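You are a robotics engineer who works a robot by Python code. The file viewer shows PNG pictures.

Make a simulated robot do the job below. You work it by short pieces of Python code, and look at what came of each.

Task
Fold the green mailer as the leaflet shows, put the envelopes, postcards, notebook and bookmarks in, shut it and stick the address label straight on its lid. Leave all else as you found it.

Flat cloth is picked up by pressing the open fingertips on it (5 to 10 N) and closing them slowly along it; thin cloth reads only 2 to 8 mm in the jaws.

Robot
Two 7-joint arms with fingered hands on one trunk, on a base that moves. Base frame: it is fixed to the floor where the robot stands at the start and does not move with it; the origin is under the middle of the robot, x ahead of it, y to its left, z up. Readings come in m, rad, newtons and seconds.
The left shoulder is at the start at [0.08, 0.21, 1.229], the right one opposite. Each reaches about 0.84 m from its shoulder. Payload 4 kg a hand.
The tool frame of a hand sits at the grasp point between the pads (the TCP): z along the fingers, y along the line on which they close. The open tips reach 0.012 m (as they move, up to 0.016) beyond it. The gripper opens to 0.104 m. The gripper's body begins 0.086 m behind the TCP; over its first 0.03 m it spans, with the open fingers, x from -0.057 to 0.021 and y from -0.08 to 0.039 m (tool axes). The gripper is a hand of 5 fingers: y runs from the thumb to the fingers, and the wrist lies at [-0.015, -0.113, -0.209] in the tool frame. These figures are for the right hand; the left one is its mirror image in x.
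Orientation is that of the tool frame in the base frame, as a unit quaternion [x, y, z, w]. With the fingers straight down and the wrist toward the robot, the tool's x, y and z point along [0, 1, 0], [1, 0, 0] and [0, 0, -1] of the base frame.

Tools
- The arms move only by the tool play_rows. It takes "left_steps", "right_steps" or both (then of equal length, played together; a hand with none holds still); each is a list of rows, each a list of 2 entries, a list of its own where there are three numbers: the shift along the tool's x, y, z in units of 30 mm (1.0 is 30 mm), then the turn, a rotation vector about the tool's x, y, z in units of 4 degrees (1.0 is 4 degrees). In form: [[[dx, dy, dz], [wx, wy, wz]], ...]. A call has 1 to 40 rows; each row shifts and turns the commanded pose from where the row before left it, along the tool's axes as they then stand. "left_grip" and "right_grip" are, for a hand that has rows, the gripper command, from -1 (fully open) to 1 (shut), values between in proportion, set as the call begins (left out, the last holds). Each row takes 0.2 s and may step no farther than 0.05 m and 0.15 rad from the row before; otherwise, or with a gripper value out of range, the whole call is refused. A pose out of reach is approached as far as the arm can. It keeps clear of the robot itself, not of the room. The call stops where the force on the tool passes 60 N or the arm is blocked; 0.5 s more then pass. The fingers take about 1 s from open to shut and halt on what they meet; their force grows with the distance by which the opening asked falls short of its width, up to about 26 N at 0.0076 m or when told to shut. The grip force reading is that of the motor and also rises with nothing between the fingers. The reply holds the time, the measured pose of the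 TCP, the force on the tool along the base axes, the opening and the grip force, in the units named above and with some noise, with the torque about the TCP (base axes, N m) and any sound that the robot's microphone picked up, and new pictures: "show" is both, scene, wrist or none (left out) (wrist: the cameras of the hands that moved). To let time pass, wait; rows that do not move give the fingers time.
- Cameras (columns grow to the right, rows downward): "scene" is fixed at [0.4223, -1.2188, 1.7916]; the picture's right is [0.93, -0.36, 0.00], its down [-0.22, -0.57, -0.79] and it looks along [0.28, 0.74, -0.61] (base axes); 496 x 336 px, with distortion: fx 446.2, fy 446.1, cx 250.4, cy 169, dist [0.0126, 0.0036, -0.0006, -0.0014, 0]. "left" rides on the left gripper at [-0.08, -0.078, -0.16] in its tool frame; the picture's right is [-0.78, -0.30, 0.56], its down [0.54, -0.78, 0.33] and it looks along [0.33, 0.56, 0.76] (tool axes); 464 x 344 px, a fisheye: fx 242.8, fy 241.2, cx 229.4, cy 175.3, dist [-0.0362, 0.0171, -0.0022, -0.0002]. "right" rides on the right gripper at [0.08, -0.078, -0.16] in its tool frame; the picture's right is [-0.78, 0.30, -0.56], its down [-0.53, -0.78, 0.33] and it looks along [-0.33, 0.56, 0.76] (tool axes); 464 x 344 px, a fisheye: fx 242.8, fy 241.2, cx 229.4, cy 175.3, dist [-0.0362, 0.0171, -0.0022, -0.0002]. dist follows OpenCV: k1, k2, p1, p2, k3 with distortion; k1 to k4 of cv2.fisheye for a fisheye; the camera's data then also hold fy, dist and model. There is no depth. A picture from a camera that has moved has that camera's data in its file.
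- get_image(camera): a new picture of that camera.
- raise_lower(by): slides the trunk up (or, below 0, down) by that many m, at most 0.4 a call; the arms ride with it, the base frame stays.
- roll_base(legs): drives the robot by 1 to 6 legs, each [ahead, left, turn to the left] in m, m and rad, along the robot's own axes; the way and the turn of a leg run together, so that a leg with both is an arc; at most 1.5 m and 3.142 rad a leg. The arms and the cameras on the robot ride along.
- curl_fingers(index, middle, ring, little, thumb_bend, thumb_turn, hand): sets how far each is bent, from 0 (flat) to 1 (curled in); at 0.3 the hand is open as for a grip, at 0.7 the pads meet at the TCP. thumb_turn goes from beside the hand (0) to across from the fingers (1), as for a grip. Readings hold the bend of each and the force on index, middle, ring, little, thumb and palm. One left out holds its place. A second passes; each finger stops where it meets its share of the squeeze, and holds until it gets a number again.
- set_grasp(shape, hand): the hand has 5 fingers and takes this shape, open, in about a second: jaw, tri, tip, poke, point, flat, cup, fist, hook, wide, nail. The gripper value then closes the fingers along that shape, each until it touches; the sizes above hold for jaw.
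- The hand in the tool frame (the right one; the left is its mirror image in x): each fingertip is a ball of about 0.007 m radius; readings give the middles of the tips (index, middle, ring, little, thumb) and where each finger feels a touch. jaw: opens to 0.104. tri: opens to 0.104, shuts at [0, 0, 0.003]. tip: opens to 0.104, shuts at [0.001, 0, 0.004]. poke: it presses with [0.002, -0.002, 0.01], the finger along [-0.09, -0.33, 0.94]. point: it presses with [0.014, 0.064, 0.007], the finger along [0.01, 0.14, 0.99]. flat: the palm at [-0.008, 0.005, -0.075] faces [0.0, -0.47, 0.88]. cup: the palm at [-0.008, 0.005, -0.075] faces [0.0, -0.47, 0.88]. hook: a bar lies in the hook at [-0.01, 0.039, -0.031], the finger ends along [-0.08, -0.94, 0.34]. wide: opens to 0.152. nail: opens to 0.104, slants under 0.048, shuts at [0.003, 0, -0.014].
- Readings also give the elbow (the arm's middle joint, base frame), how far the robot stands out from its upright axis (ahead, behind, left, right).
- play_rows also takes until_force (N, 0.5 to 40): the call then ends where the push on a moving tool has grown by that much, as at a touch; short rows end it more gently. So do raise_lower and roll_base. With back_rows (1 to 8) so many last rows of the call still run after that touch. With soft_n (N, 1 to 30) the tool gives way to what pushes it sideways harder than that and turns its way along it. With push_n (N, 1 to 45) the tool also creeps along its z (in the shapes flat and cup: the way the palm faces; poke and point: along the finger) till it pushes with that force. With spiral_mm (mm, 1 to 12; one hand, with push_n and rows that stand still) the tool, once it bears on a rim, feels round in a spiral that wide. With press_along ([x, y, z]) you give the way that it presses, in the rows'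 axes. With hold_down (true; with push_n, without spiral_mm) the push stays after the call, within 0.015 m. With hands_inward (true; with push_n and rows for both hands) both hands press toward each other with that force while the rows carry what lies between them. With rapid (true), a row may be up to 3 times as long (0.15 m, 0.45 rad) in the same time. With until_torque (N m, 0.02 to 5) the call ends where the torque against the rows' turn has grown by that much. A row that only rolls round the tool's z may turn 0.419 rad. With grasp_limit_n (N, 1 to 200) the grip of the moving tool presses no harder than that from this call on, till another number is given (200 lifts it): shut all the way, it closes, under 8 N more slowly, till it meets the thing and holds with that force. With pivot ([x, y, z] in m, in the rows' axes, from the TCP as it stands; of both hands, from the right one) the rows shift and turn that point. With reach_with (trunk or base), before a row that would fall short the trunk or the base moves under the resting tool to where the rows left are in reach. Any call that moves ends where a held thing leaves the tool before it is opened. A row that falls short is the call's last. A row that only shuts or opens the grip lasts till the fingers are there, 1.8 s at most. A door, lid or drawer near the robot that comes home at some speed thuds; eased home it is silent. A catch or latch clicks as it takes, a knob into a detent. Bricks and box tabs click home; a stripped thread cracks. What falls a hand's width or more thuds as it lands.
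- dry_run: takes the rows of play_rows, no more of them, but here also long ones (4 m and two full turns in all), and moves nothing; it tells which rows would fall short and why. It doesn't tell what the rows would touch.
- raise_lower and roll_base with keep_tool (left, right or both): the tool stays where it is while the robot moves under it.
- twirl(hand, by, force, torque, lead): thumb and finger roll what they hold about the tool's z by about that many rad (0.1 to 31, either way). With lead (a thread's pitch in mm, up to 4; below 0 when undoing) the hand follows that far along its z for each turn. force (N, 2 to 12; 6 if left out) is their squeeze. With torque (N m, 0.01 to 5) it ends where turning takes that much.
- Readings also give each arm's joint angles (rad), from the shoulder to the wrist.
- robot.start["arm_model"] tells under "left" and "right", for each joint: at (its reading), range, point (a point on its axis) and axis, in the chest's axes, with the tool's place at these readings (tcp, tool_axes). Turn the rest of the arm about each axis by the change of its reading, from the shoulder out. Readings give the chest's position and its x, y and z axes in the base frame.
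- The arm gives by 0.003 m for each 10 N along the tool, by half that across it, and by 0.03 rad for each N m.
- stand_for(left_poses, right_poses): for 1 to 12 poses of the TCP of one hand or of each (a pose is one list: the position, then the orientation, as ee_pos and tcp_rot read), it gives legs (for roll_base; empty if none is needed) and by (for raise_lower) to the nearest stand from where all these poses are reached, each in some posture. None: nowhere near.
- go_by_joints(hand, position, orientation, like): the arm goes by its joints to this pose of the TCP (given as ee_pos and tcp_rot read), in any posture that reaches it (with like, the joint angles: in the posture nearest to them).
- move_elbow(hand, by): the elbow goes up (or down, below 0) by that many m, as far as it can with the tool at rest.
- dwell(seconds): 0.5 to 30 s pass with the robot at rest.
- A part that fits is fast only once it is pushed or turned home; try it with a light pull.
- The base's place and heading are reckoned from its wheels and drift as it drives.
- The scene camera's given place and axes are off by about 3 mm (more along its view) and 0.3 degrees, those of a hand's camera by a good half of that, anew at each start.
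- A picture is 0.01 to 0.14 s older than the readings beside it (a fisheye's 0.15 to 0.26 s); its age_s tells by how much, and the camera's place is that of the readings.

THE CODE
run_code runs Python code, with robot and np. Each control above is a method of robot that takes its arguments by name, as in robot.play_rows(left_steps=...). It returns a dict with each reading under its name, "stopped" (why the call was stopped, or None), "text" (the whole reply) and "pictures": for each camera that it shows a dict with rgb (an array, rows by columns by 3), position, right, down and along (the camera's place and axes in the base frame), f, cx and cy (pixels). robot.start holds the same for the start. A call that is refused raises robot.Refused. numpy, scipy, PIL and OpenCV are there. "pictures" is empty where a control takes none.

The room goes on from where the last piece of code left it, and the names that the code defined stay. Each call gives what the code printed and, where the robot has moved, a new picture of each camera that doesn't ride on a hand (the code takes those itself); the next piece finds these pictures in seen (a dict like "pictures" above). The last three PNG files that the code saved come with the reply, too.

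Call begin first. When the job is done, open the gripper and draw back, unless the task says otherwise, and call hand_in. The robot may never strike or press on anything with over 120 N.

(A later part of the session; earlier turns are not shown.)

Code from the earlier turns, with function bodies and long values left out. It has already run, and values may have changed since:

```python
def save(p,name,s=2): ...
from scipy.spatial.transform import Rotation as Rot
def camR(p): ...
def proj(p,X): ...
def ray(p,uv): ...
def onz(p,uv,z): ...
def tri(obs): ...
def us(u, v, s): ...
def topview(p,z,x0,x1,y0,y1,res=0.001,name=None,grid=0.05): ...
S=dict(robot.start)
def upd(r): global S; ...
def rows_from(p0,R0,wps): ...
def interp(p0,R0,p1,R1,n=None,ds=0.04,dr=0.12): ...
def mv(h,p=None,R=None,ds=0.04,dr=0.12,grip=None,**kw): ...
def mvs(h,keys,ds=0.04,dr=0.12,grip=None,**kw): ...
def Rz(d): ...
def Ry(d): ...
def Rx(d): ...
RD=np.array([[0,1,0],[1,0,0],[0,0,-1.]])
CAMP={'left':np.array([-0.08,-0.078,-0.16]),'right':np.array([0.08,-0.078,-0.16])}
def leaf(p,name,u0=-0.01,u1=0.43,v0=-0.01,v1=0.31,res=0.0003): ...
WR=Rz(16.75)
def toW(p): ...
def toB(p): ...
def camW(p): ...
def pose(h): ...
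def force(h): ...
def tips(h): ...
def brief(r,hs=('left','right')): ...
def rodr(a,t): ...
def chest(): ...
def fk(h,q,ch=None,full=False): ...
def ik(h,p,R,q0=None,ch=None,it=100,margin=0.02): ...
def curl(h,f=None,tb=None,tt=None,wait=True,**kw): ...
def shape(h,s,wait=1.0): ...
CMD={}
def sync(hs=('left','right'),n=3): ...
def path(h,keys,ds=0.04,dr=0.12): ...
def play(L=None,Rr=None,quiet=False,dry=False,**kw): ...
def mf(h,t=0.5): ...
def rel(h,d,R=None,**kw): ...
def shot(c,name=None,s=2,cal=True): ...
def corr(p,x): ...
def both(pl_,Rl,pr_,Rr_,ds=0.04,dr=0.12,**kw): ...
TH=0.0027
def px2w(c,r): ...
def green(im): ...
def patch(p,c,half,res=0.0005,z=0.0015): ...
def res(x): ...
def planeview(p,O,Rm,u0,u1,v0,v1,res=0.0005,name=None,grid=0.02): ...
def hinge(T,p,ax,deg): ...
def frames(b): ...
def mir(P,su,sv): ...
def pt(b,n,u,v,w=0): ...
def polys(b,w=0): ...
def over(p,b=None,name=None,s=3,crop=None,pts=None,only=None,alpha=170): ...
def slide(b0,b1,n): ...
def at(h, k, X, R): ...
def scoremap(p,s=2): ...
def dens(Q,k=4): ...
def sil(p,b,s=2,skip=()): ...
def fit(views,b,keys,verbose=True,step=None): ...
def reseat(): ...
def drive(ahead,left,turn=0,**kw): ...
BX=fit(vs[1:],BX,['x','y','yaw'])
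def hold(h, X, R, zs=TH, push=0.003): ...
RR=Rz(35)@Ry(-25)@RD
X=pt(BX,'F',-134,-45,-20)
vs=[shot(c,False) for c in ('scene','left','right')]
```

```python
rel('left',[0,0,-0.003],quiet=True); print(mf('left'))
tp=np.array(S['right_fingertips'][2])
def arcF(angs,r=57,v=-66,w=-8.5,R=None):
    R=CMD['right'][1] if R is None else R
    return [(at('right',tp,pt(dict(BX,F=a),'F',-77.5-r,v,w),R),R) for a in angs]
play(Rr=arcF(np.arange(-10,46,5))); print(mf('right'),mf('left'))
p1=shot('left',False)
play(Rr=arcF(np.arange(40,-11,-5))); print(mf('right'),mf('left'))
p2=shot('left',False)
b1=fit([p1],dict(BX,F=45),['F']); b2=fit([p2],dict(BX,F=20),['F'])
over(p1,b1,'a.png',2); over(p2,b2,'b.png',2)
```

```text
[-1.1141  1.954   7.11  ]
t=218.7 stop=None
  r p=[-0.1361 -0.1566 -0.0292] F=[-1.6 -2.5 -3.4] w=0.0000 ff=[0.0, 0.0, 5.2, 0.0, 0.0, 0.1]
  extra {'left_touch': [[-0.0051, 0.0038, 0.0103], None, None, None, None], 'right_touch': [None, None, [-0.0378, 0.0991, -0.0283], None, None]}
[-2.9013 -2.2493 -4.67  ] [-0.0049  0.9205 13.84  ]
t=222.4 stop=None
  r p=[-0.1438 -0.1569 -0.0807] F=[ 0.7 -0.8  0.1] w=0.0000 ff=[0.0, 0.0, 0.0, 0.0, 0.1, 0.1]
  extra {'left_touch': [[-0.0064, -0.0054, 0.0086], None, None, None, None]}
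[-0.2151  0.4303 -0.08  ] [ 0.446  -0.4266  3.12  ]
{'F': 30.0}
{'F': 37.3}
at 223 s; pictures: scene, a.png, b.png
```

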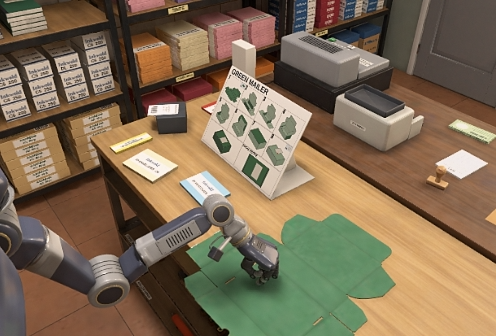

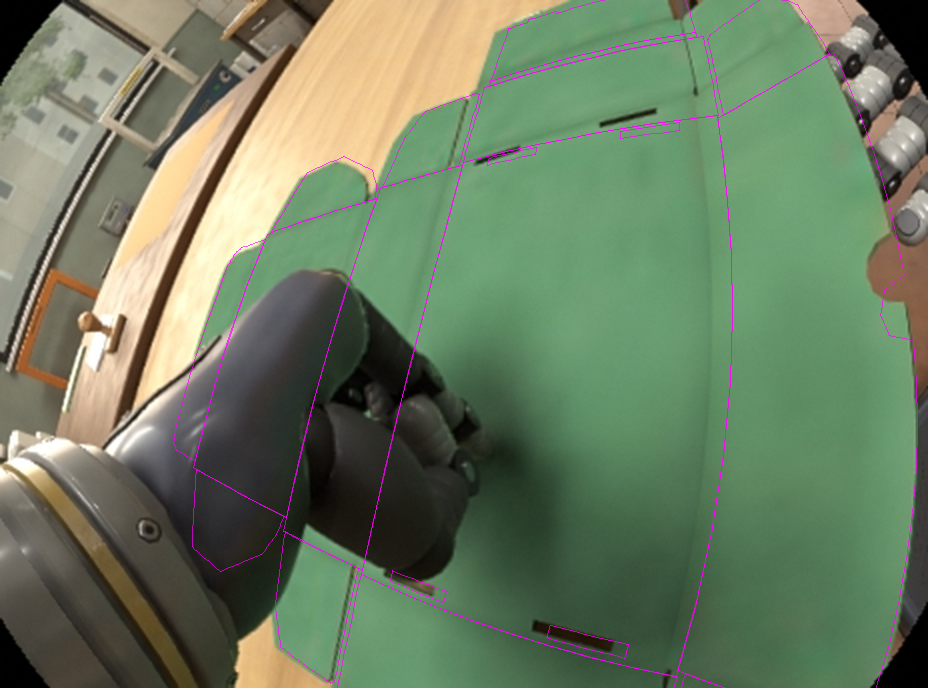

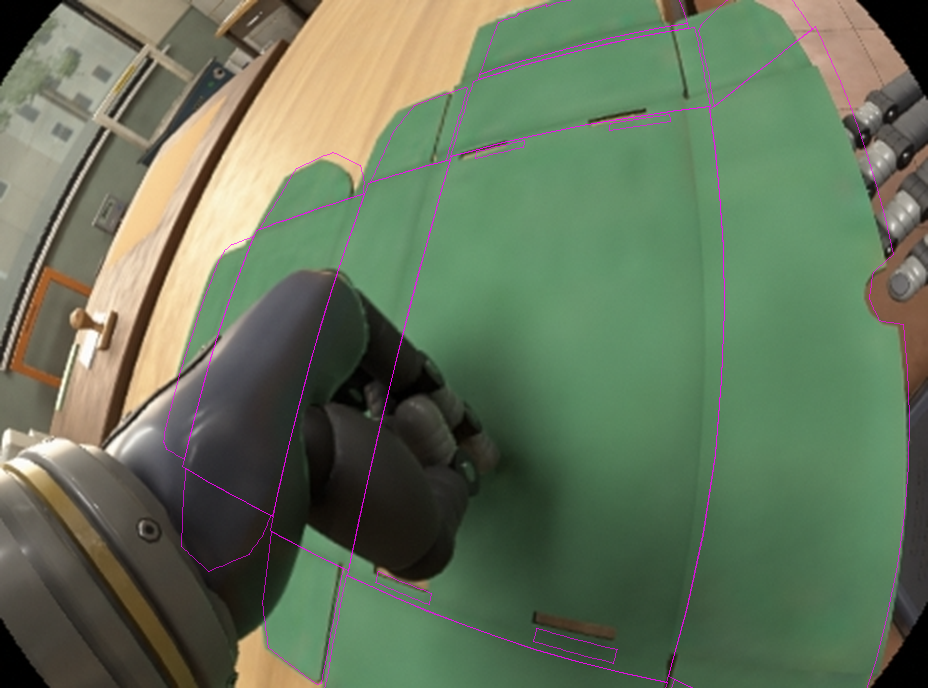

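```python
def look(keys,b=None,use=('left','right'),show=('left','right','scene'),**kw):
    global BX,VS
    VS={c:shot(c,False) for c in ('scene','left','right')}
    if keys: BX=fit([VS[c] for c in use],b or BX,keys,**kw)
    elif b: BX=b
    for c in show:
        if c=='scene': over(VS[c],BX,'s.png',crop=(450,400,1350,1008))
        else: over(VS[c],BX,c[0]+'.png',2)
look(['x','y','yaw','F'],dict(BX,F=20),use=('left','right','scene'))
```

```text
{'x': 0.0785, 'y': -0.0771, 'yaw': 2.4, 'F': 11.2}
at 223 s; pictures: l.png, r.png, s.png
```

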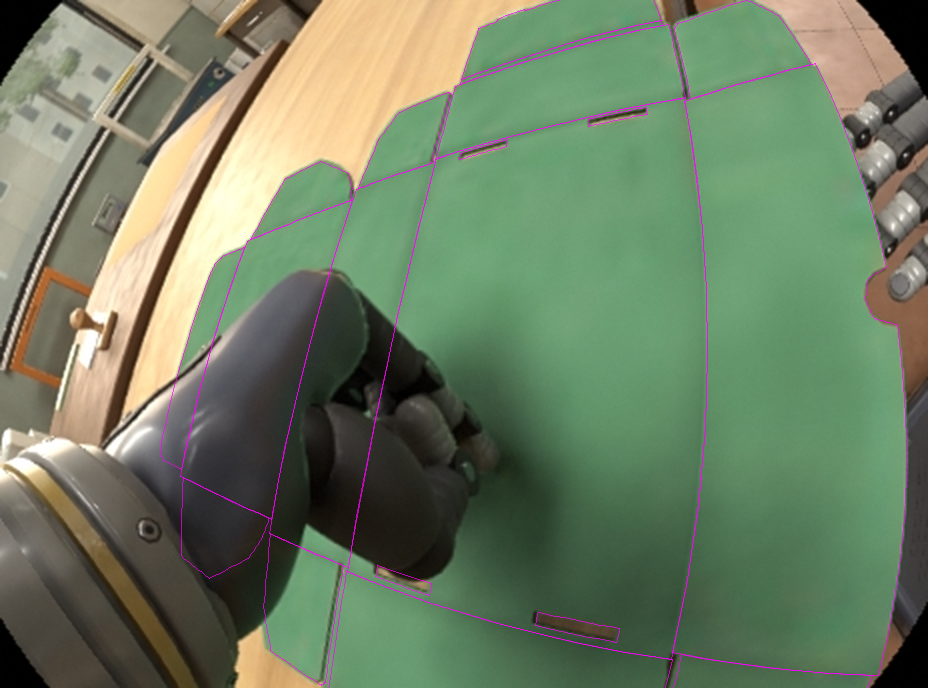

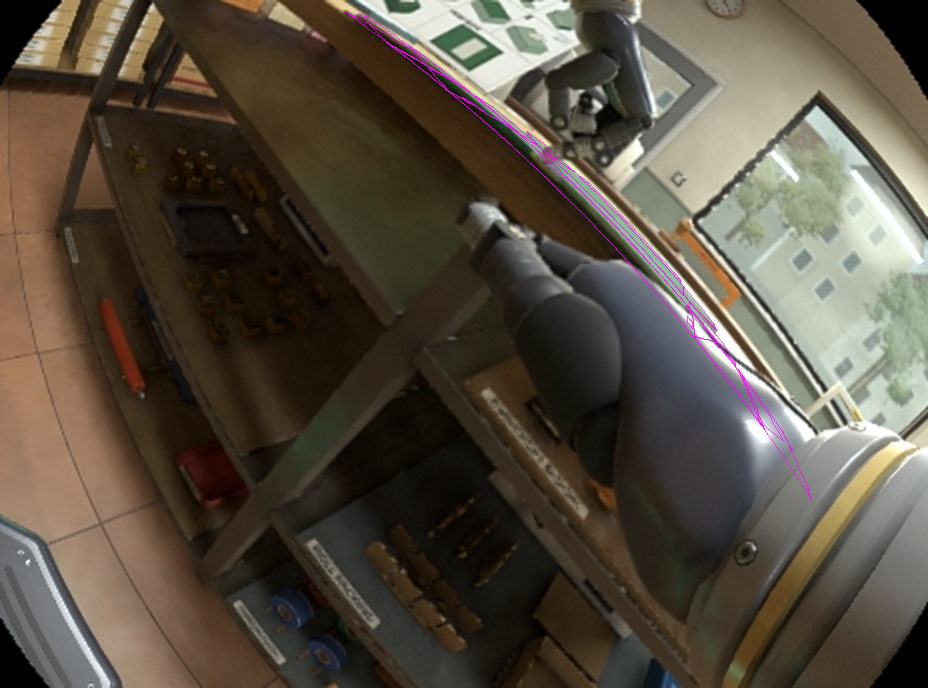

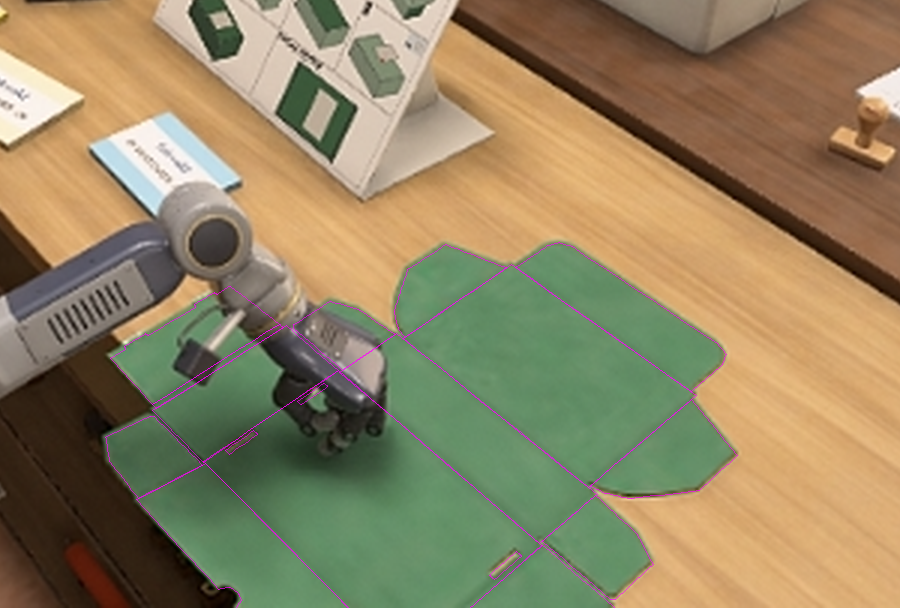

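```python
rel('left',[0,0,0.06],quiet=True)
shape('left','jaw',1.5)
RL=Rz(BX['yaw']-85)@RD
X=pt(BX,'base',-20,-10)
mv('left',np.r_[X[:2],0.05],RL)
mv('left',np.r_[X[:2],0.018],RL,quiet=True)
def press(h,N,step=0.0015,maxn=14):
    f=mf(h)
    for i in range(maxn):
        if f[2]>=N: break
        rel(h,[0,0,-min(0.004,max(step,(N-f[2])*0.00025))],quiet=True); f=mf(h)
    print('press',h,pose(h)[0],f,S[h+'_finger forces'])
press('left',16)
print(tips('left'))
look(['x','y','yaw','F'],use=('left','scene'),show=('left','scene'))
```

```text
t=228.9 stop=None
  l p=[ 0.0597 -0.0883  0.0514] F=[ 0.2 -0.6  0. ] w=0.0959 ff=[0.0, 0.0, 0.0, 0.1, 0.0, 0.0]
press left [ 0.0593 -0.0881  0.0128] [-3.1443  4.6118 18.06  ] [0.1, 13.9, 0.0, 0.1, 4.0, 0.1]
[[ 0.0605 -0.1462  0.0114]
 [ 0.0784 -0.1445  0.0099]
 [ 0.0945 -0.1421  0.0144]
 [ 0.1091 -0.1379  0.0339]
 [ 0.0505 -0.0321  0.0099]]
{'x': 0.0785, 'y': -0.0753, 'yaw': 2.6, 'F': 11.7}
at 243 s; pictures: scene, l.png, s.png
```

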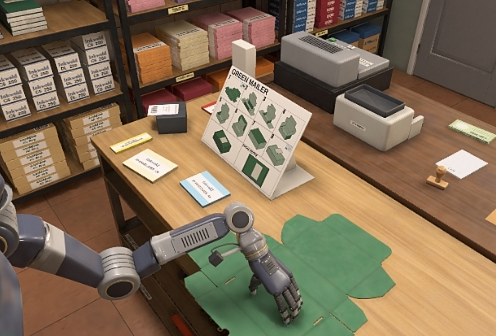

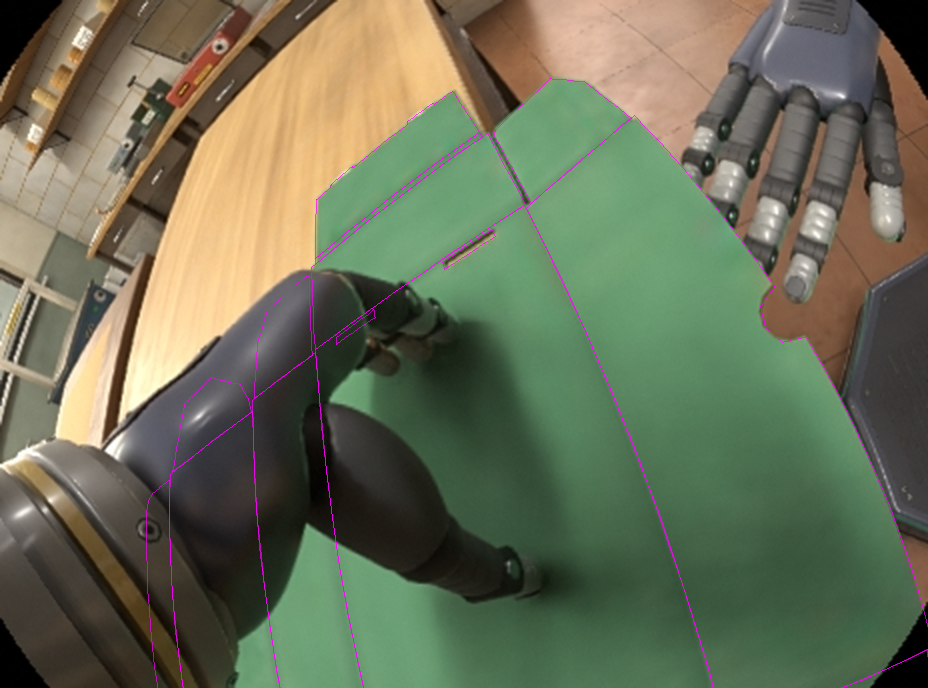

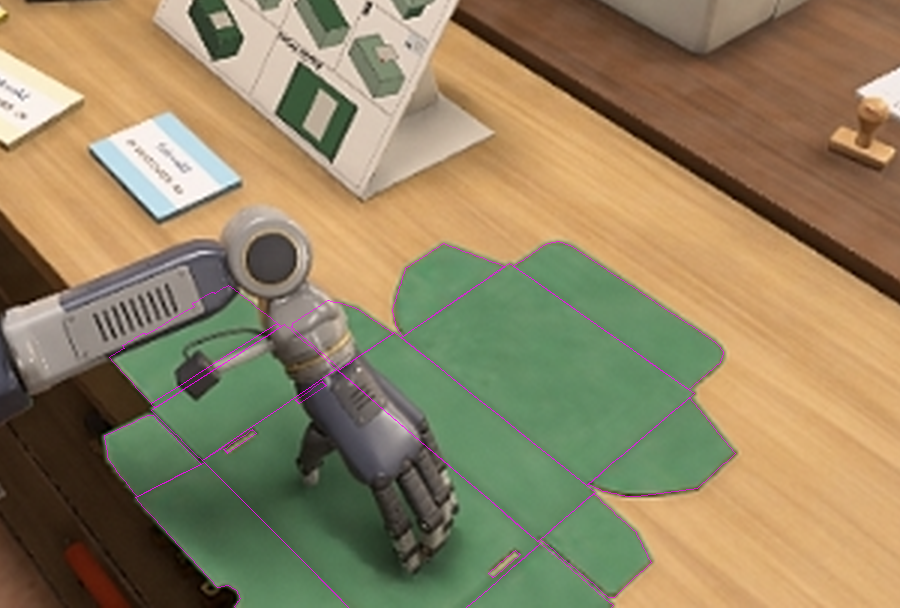

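```python
RR=Rz(30)@Ry(-25)@RD
def arcF(angs,r=58,v=-45,w=-8.5,R=None):
    R=RR if R is None else R
    return [(at('right',tp,pt(dict(BX,F=a),'F',-77.5-r,v,w),R),R) for a in angs]
mv('right',*arcF([-8])[0],quiet=True)
for a0,a1 in [(-5,30),(30,50),(50,70),(70,90)]:
    play(Rr=arcF(np.arange(a0+5,a1+1,5)),quiet=True); f=mf('right'); print(a1,f,WR.T@S['left_mean force'],S['right_finger forces'],tips('right')[2])
look(['x','y','yaw','F'],dict(BX,F=88),use=('left','right','scene'))
```

```text
30 [-0.5387 -0.5062 -4.17  ] [-2.8263  3.4823 17.75  ] [0.0, 0.1, 4.1, 0.0, 0.0, 0.0] [-0.0503 -0.1293  0.021 ]
50 [-2.2929 -0.8868 -5.42  ] [-0.4863  2.4438 17.52  ] [0.1, 0.0, 5.8, 0.0, 0.0, 0.1] [-0.043  -0.1255  0.0346]
70 [-3.1381 -0.3296 -2.35  ] [ 0.5895  1.577  17.51  ] [0.0, 0.0, 4.0, 0.1, 0.1, 0.1] [-0.0256 -0.1226  0.0565]
90 [-3.1184  0.2911 -0.42  ] [ 0.8281  1.641  16.91  ] [0.0, 0.1, 3.0, 0.1, 0.1, 0.0] [-0.007  -0.1244  0.0563]
{'x': 0.0801, 'y': -0.0744, 'yaw': 2.7, 'F': 89.4}
at 259 s; pictures: scene, l.png, r.png, s.png
```

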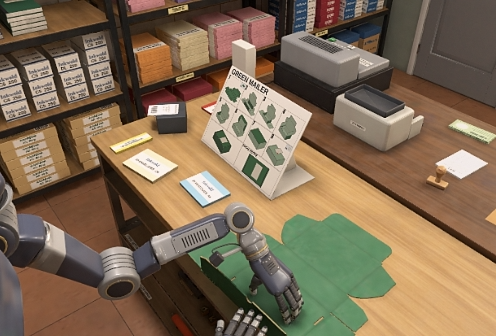

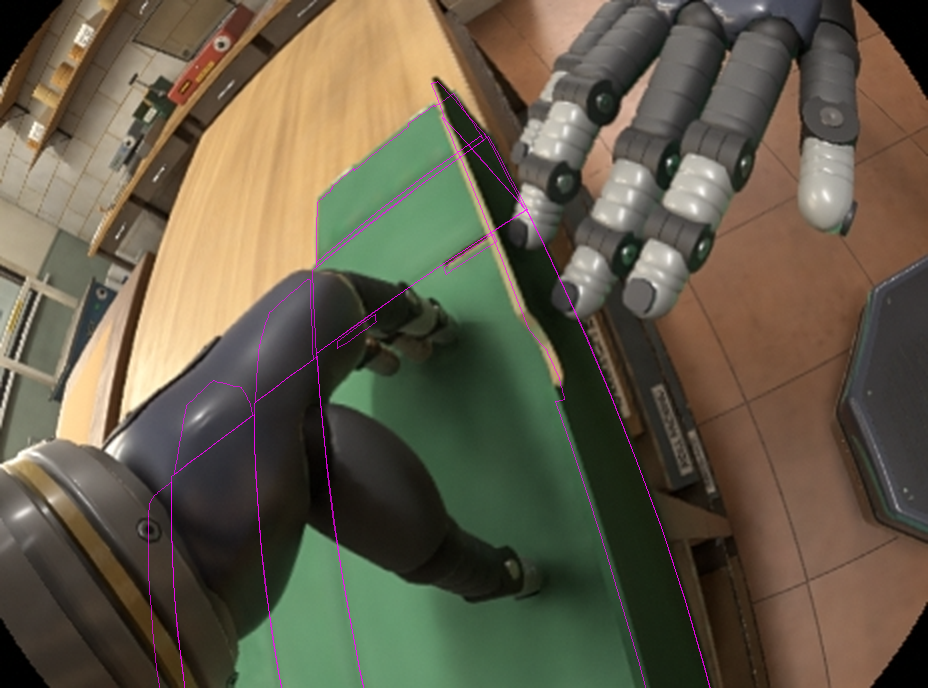

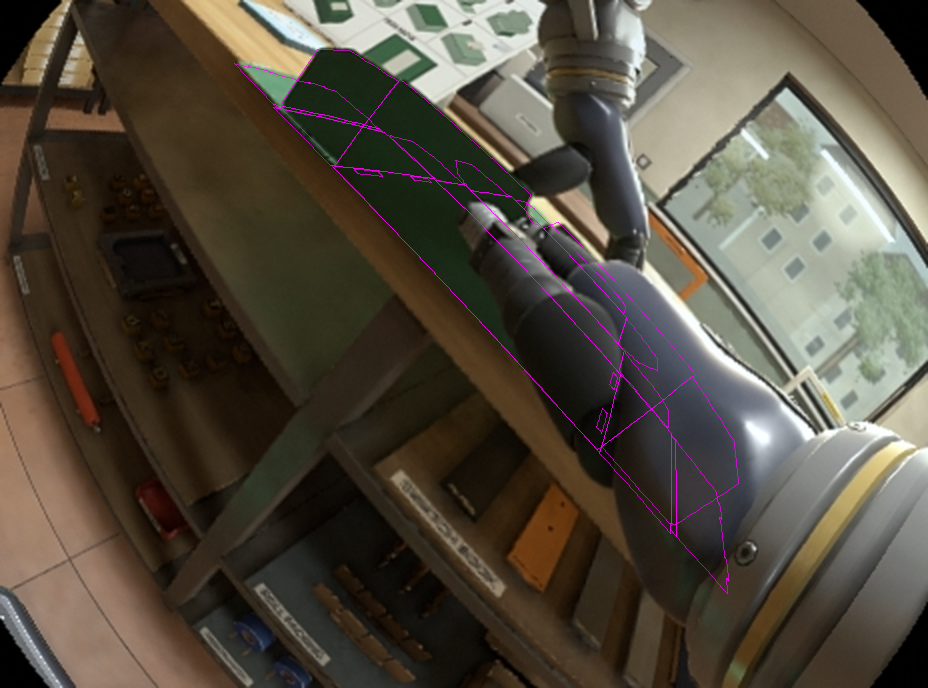

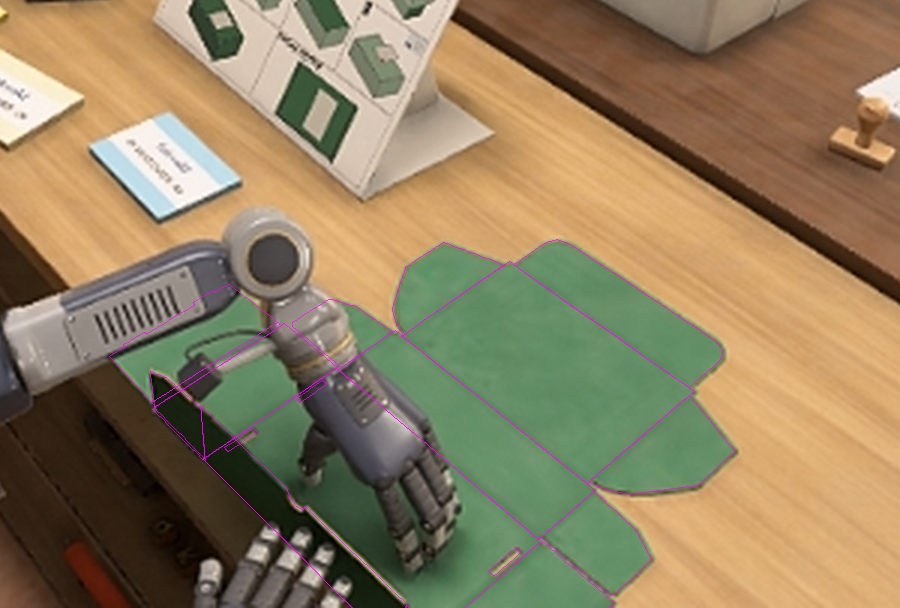

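```python
play(Rr=arcF(np.arange(85,39,-5)),quiet=True); f=mf('right'); print(f,S['right_finger forces'])
look(['F'],dict(BX,F=70),use=('left','right','scene'),show=('left',))
upd(robot.dwell(seconds=10))
look(['F'],use=('left','right','scene'),show=('left','right'))
```

```text
[ 0.1213 -0.3603  0.15  ] [0.0, 0.1, 0.0, 0.0, 0.0, 0.2]
{'F': 64.6}
{'F': 64.3}
at 279 s; pictures: scene, l.png, r.png
```

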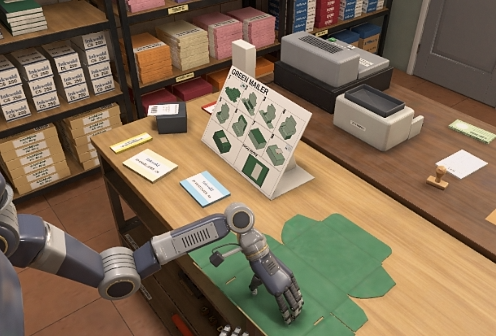

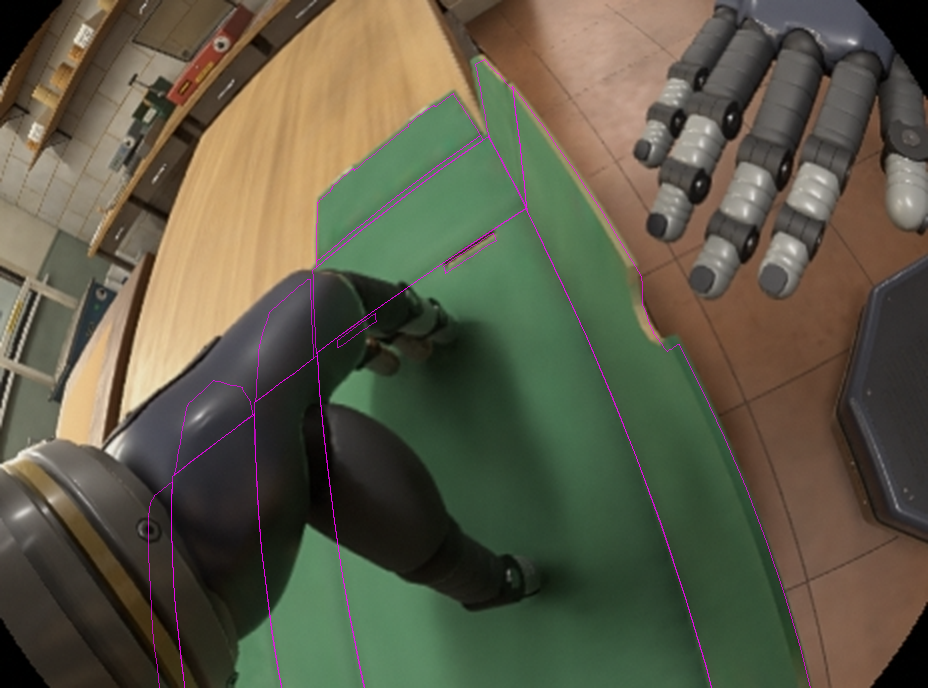

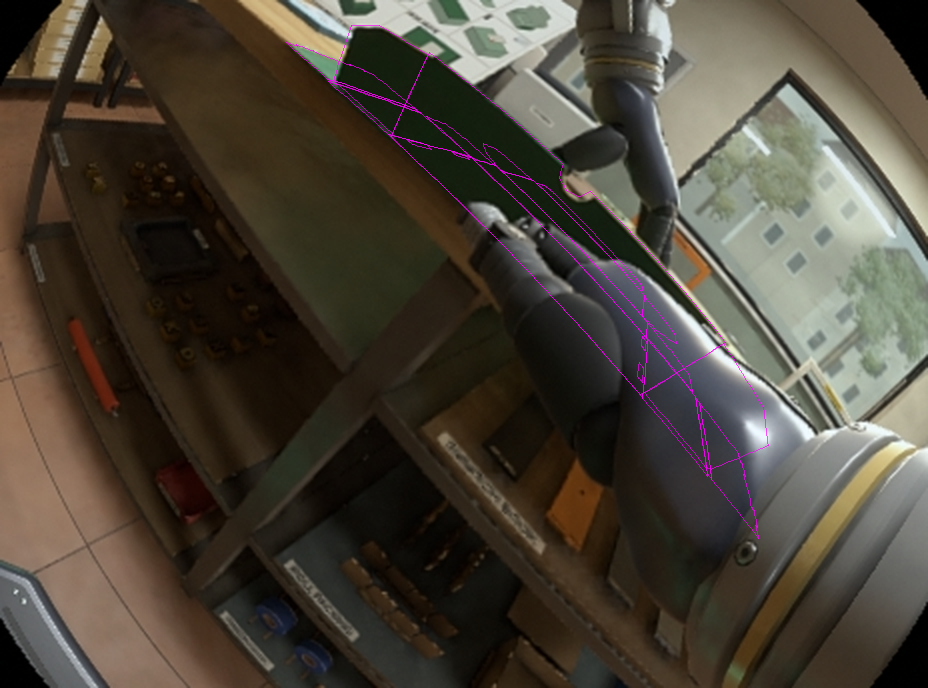

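```python
rel('left',[0,0,0.02],quiet=True); rel('left',[0.015,0,0],quiet=True); rel('left',[0,0,-0.012],quiet=True); press('left',15)
look(['x','y','yaw','F'],use=('left','right','scene'),show=())
play(Rr=arcF(np.arange(45,115,5).tolist()+[114]),quiet=True); f=mf('right'); print(f,S['right_finger forces'])
look(['F'],dict(BX,F=112),use=('left','right','scene'),show=()); over(VS['left'],BX,'a.png',2)
play(Rr=arcF(np.arange(110,69,-5)),quiet=True); f=mf('right'); print(f,S['right_finger forces'])
look(['F'],dict(BX,F=88),use=('left','right','scene'),show=('left','right'))
```

```text
press left [ 0.0737 -0.0893  0.0116] [-4.6586  3.5012 16.05  ] [0.1, 14.1, 0.1, 0.0, 1.8, 0.0]
{'x': 0.0797, 'y': -0.0766, 'yaw': 3.2, 'F': 66.1}
[-3.1184  0.2911  0.46  ] [0.0, 0.5, 3.5, 0.0, 0.0, 0.0]
{'F': 111.9}
[0.2645 0.1501 0.17  ] [0.1, 0.1, 0.0, 0.0, 0.0, 0.0]
{'F': 85.8}
at 305 s; pictures: scene, a.png, l.png, r.png
```

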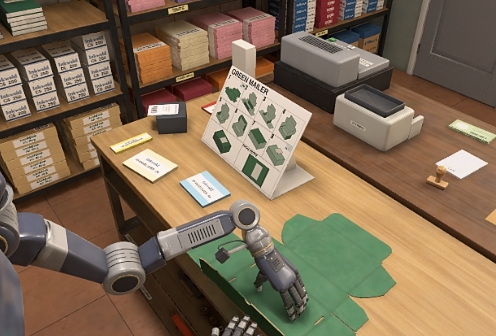

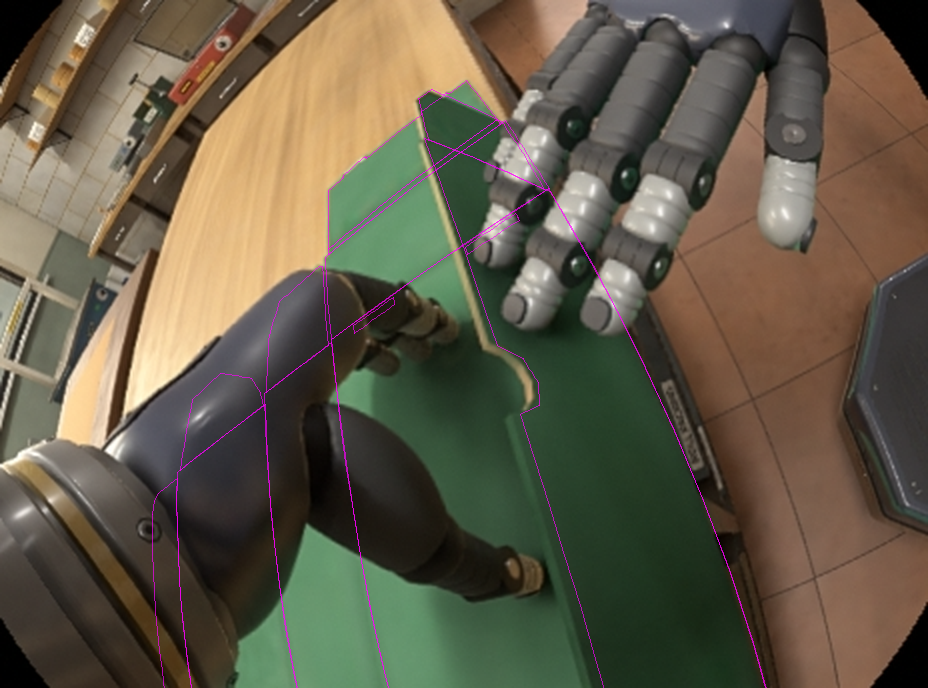

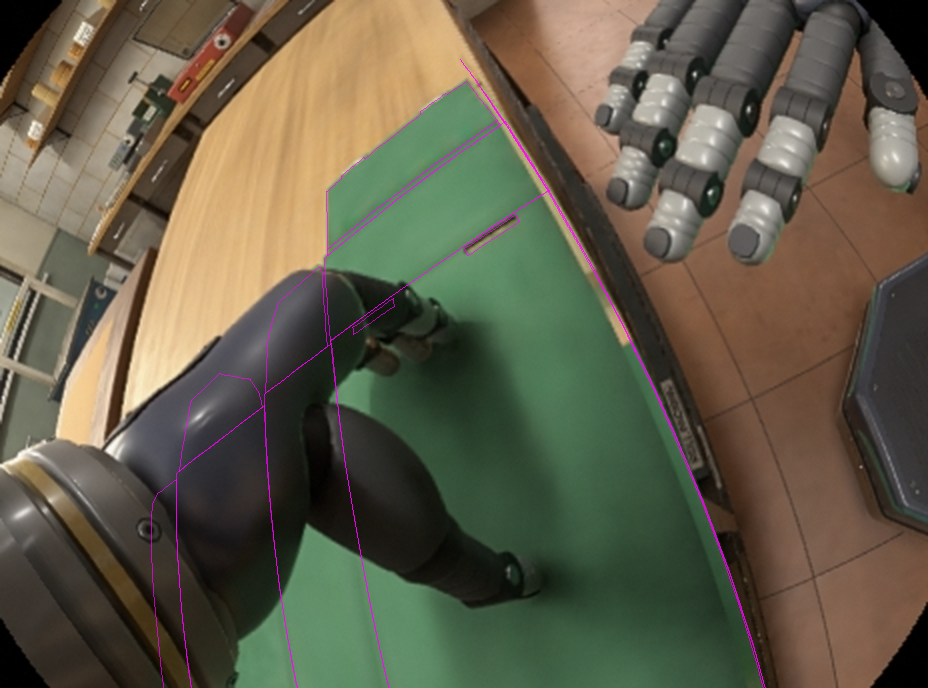

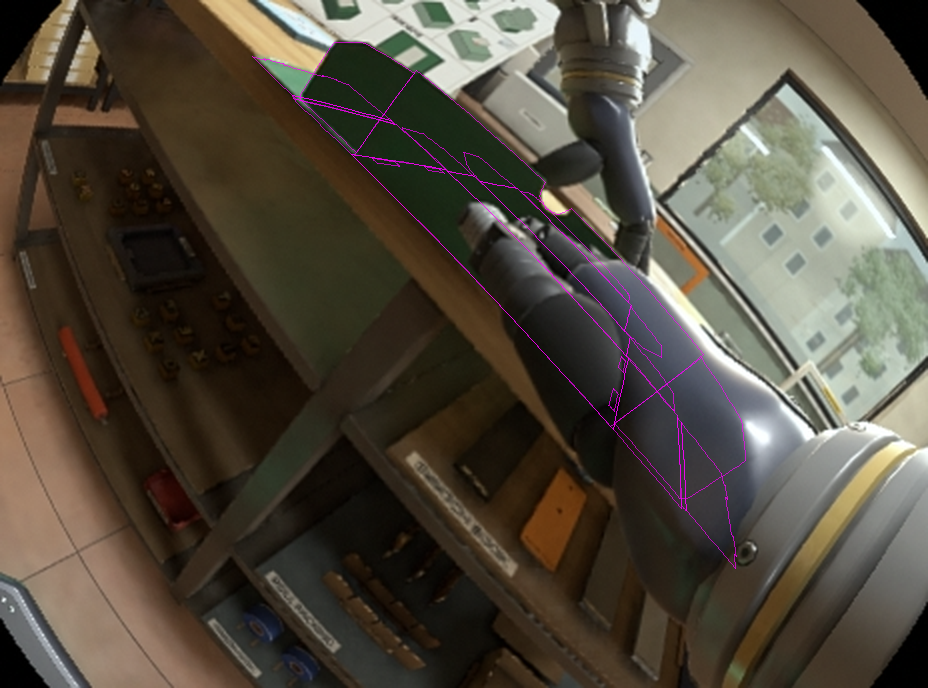

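```python
play(Rr=arcF(np.arange(75,116,5).tolist()+[116.5]),quiet=True); f=mf('right'); print(f,S['right_finger forces'])
play(Rr=arcF(np.arange(110,69,-5)),quiet=True); f=mf('right')
look(['F'],dict(BX,F=88),use=('left','right','scene'),show=('left','scene'))
```

```text
[-1.9193  0.1808  0.26  ] [0.0, 0.0, 1.9, 0.0, 0.0, 0.1]
{'F': 91.1}
at 315 s; pictures: scene, l.png, s.png
```

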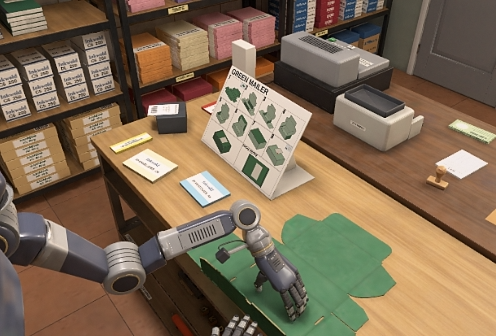

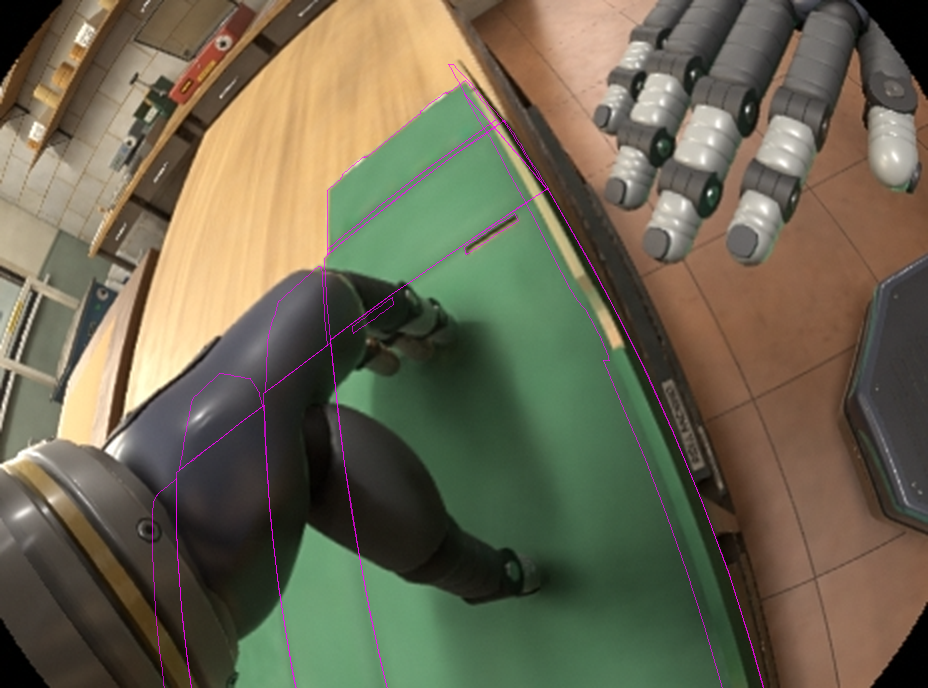

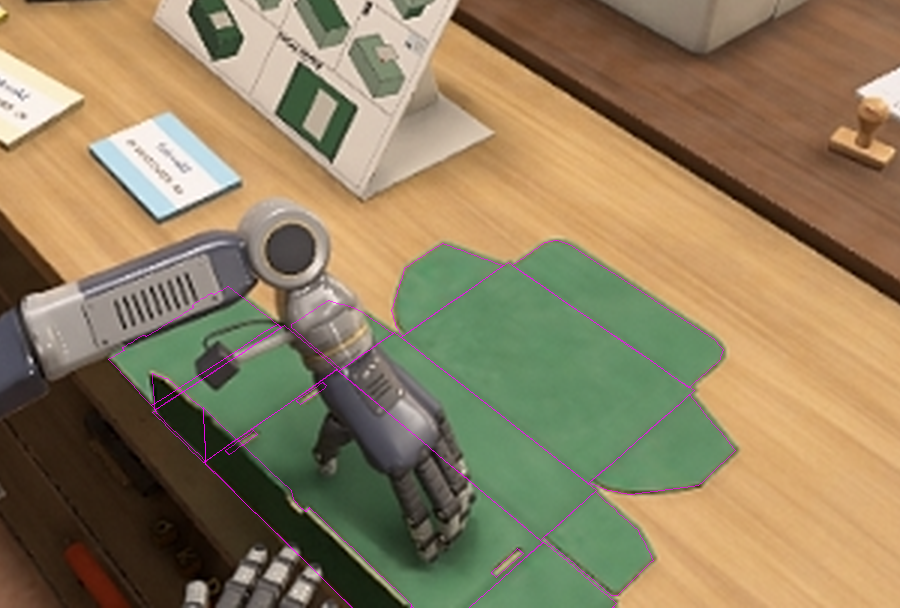

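```python
BX['F']=89
rel('right',[-0.04,-0.03,0.0],quiet=True)
both(CMD['left'][0]+[0,0,0.14],None,CMD['right'][0]+[0.0,-0.03,0.16],None,quiet=True)
both([0.0,0.12,0.15],Rz(-45)@RD,[-0.04,-0.26,0.15],Rz(40)@RD)
drive(0.10,-0.01)
curl('right',0.0,1.0,1.0); upd(robot.dwell(seconds=1)); print(S['right_bend'],S['right_fingertips'])
look(['x','y','yaw'],use=('left','right'))
fit([VS['scene']],BX,['x','y','yaw'])
```

```text
t=320.3 stop=None
  l p=[ 0.0729 -0.0897  0.1427] F=[ 0.4  0.3 -0.3] w=0.0953 ff=[0.0, 0.0, 0.0, 0.1, 0.0, 0.1]
  r p=[-0.1477 -0.1975  0.1389] F=[ 0.7 -0.6  0.6] w=0.0000 ff=[0.0, 0.0, 0.1, 0.1, 0.1, 0.0]
  extra {'right hand out of reach, approached as far as the arm can': "row 5 (row 5: the arm would meet the robot's body; short by 0.011 m and 0.0 rad)"}
t=323.3 stop=None
  l p=[0.0027 0.12   0.1493] F=[-0.2  0.2  0.2] w=0.0953 ff=[0.1, 0.0, 0.0, 0.1, 0.0, 0.0]
  r p=[-0.0405 -0.2607  0.1504] F=[ 0.2 -0.4 -0.1] w=0.0000 ff=[0.0, 0.0, 0.0, 0.0, 0.1, 0.1]
t=325.5 stop=None
  l p=[0.1018 0.1077 0.1486] F=[0.8 0.5 0.7] w=0.0953 ff=[0.0, 0.0, 0.0, 0.0, 0.1, 0.0]
  r p=[ 0.0595 -0.2712  0.1503] F=[ 0.2  0.4 -0.4] w=0.0000 ff=[0.0, 0.1, 0.0, 0.1, 0.0, 0.0]
[-0.384  -0.0613  0.37  ] -0.43547695352208854
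[0.0, 0.0, 0.0, 0.0, 0.99, 0.06] [[0.0112, 0.0965, -0.0239], [-0.0101, 0.1061, -0.0201], [-0.0318, 0.0969, -0.0237], [-0.0559, 0.0759, -0.0373], [0.04, 0.041, -0.0476]]
{'x': 0.0808, 'y': -0.0789, 'yaw': 2.9}
{'x': 0.0821, 'y': -0.076, 'yaw': 3.0}
at 335 s; pictures: scene, l.png, r.png, s.png
```

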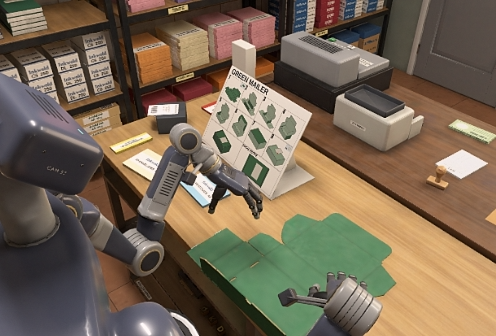

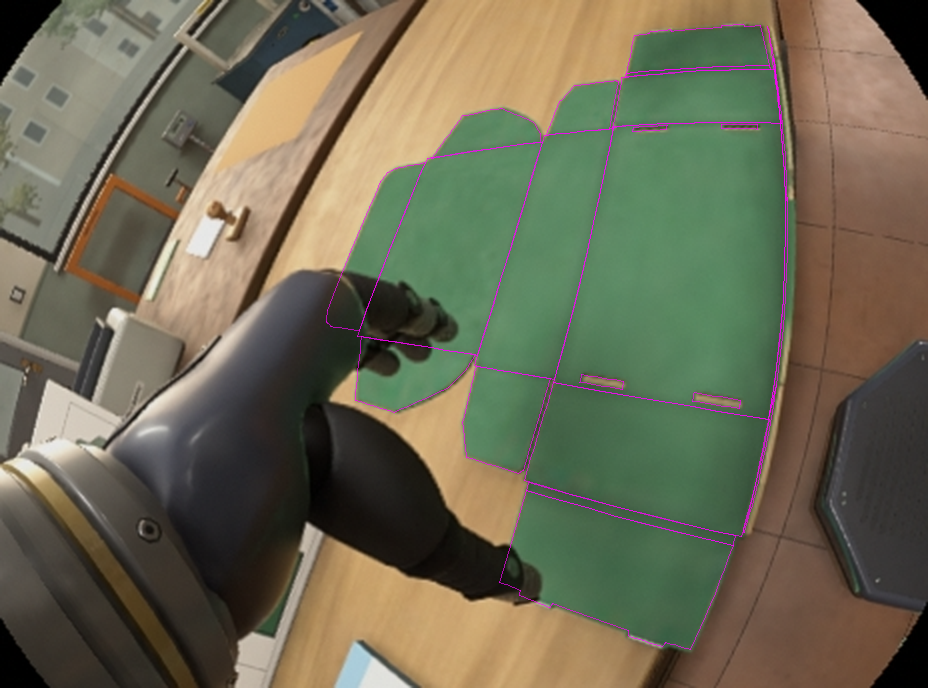

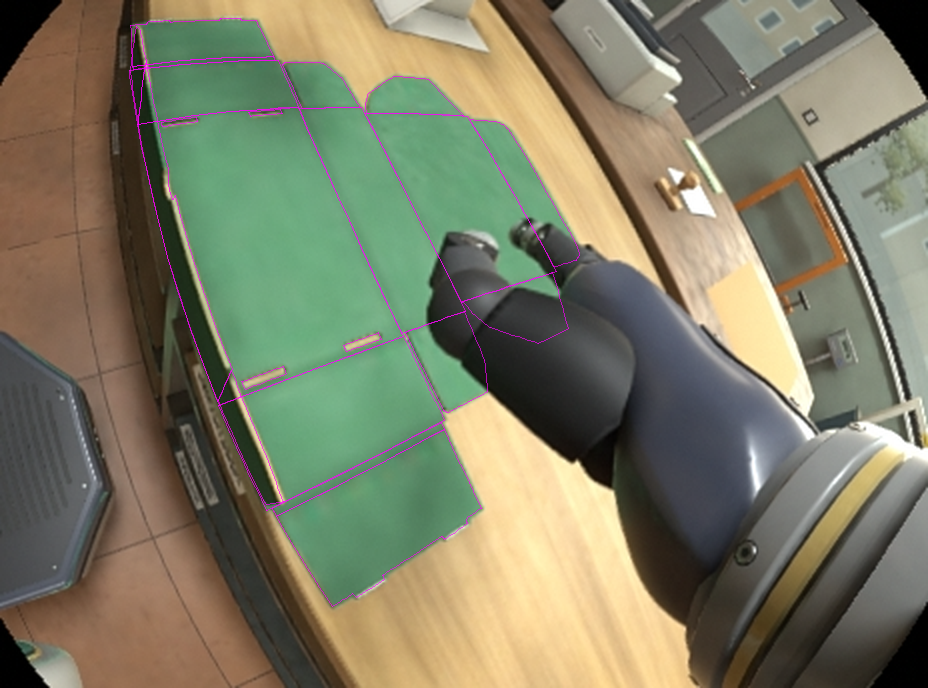

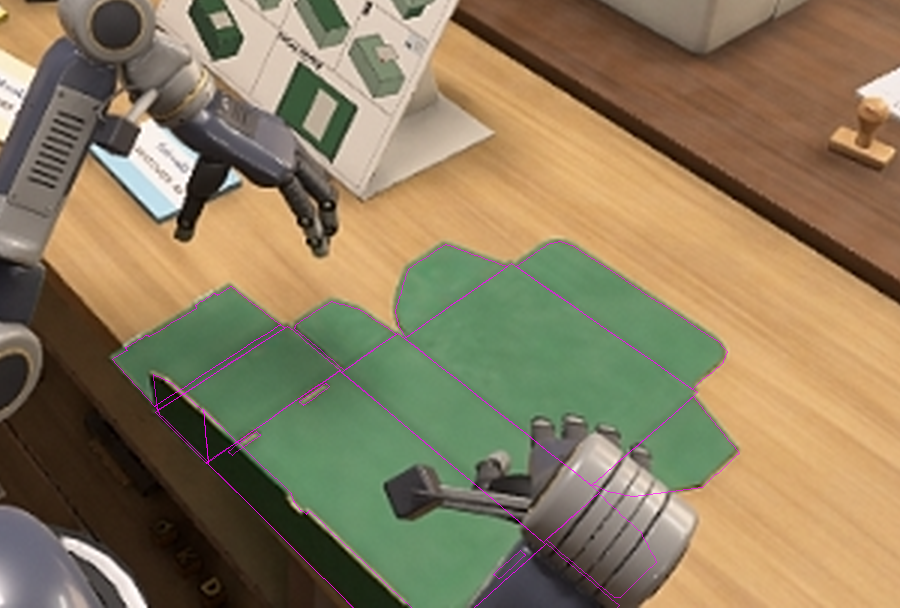

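```python
JAW={'left':np.array([[-0.006,0.059,0.003],[0.011,0.059,0.004],[0.028,0.06,0],[0.043,0.057,-0.019],[0,-0.06,0.002]])}
JAW['right']=JAW['left']*[-1,1,1]
def level(h,R,T=None,extra=0.0005):
    T=JAW[h] if T is None else T
    for i in range(3):
        z=(T@R.T)[:,2]; d=z[4]+extra-z[:4].min()   # thumb higher by d
        R=R@Rot.from_rotvec([d/0.119,0,0]).as_matrix() if ((T@(R@Rot.from_rotvec([0.01,0,0]).as_matrix()).T)[4,2]<z[4]) else R@Rot.from_rotvec([-d/0.119,0,0]).as_matrix()
    return R
def holdjaw(h,X,R,N,zs=TH,zup=None,T=None,dry=False):
    T=JAW[h] if T is None else T
    zlow=(T@R.T)[:,2].min(); z=zs+0.007-zlow
    zup=max(CMD[h][0][2],z+0.03) if zup is None else zup
    keys=[(np.r_[X[:2],zup],R),(np.r_[X[:2],z+0.008],R)]
    if dry: return mvs(h,keys,dry=True)
    r=mvs(h,keys,quiet=True)
    if r['stopped'] or any('out of reach' in k for k in r): return
    mv(h,np.r_[X[:2],z-0.002],ds=0.004,quiet=True); press(h,N)
RL=level('left',Rz(BX['yaw'])@Ry(14)@Rz(-85)@RD); print(JAW['left']@RL.T, RL@CAMP['left'])
X=pt(BX,'base',105,15)
holdjaw('left',X,RL,16,dry=True)
RR=Rz(45)@Ry(-27)@RD
T=np.array(S['right_fingertips']); print(T@RR.T)
tp=T[2]; X=pt(BX,'base',-74,20,-16); print(X)
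mvs('right',[(at('right',tp,X+[-0.03,0,0.13],RR),RR),(at('right',tp,X+[-0.03,0,0],RR),RR),(at('right',tp,X,RR),RR)],dry=True)
```

```text
[[ 0.0025 -0.0593  0.0011]
 [ 0.0186 -0.0571 -0.0039]
 [ 0.036  -0.0554 -0.0041]
 [ 0.0544 -0.0489  0.0106]
 [-0.0096  0.0591 -0.0046]] [-0.0516  0.0787  0.171 ]
every row is in reach
left fingertips at the last pose, as now bent (base frame): [[0.838, -0.617, 0.885], [0.853, -0.611, 0.88], [0.869, -0.604, 0.88], [0.885, -0.593, 0.895], [0.793, -0.508, 0.88]]
[[ 0.0452  0.061   0.0651]
 [ 0.0675  0.0533  0.0661]
 [ 0.0759  0.031   0.0651]
 [ 0.0754 -0.0037  0.0677]
 [-0.0177  0.0388  0.061 ]]
[ 0.0059 -0.0627 -0.0146]
every row is in reach
right fingertips at the last pose, as now bent (base frame): [[0.612, -0.599, 0.846], [0.636, -0.6, 0.847], [0.65, -0.619, 0.847], [0.659, -0.651, 0.849], [0.558, -0.638, 0.842]]
at 338 s; pictures: scene
```

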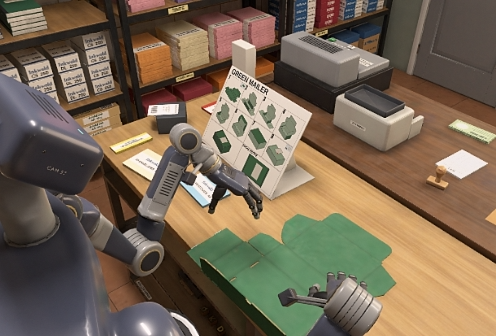

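```python
mv('left',np.r_[pt(BX,'base',105,15)[:2],0.15],RL)
print(toW(S['left_elbow']))
r=upd(robot.move_elbow(hand='left',by=0.15)); print(toW(S['left_elbow']),r['stopped'])
holdjaw('left',pt(BX,'base',105,15),RL,16)
print(fk('left',S['left_joint angles'],full=True)[2])
X=pt(BX,'base',-78,20,-16)
mvs('right',[(at('right',tp,X+[-0.035,0,0.2],RR),RR),(at('right',tp,X+[-0.035,0,0],RR),RR)])
mv('right',at('right',tp,X,RR),ds=0.01); print(tips('right'))
look(None)
```

```text
t=342.0 stop=None
  l p=[ 0.1856 -0.0578  0.1531] F=[-0.1 -0.2  0.5] w=0.0953 ff=[0.0, 0.0, 0.0, 0.0, 0.1, 0.0]
[-0.0426  0.1179  0.225 ]
[-0.0203  0.2437  0.3703] None
press left [ 0.1844 -0.0578  0.0142] [-3.7206  2.8011 19.63  ] [0.1, 9.7, 0.0, 0.0, 9.9, 0.1]
[[-0.3104  0.1491  0.4407]
 [-0.3102  0.1489  0.3707]
 [-0.2243  0.1629  0.3478]
 [-0.0262  0.2149  0.2971]
 [ 0.0485  0.1576  0.2697]
 [ 0.2251  0.0744  0.2105]
 [ 0.2191  0.0281  0.1583]]
t=359.7 stop=None
  r p=[-0.0744 -0.1291  0.1257] F=[-0.2 -1.1  0.1] w=0.0506 ff=[0.1, 0.0, 0.0, 0.0, 0.1, 0.1]
  extra {'left_touch': [None, [0.0151, 0.0613, 0.0111], None, None, [0.0049, -0.0639, 0.0065]], 'right hand out of reach, approached as far as the arm can': "row 6 (row 6: the arm would meet the robot's body; short by 0.013 m and 0.017 rad)"}
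t=365.3 stop=stopped in row 20 (right hand): the force on the tool passed its limit at 62 N (the readings are from after the stop); the commanded pose is now the measured one
  r p=[-0.0628 -0.1012 -0.0082] F=[-2.6 -0.6 16.4] w=0.0509 ff=[0.1, 4.3, 6.1, 10.2, 0.0, 0.1]
  extra {'left_touch': [None, [0.0132, 0.0585, 0.0116], None, None, [0.0048, -0.063, 0.0082]], 'right_touch': [None, [-0.0045, 0.1061, -0.0289], [-0.0403, 0.0765, -0.036], [-0.0537, 0.0709, -0.0458], None], 'stops so far': '1, the hardest at 62 N', 'stopped in row 20 (right hand)': 'the force on the tool passed its limit at 62 N (the readings are from after the stop); the commanded pose is now the measured one'}
[[-0.0218 -0.0417  0.062 ]
 [-0.002  -0.0474  0.0758]
 [ 0.0132 -0.0805  0.0672]
 [ 0.0033 -0.1072  0.0775]
 [-0.0836 -0.0622  0.0497]]
at 368 s; hardest force stop 62 N; pictures: scene, l.png, r.png, s.png
```

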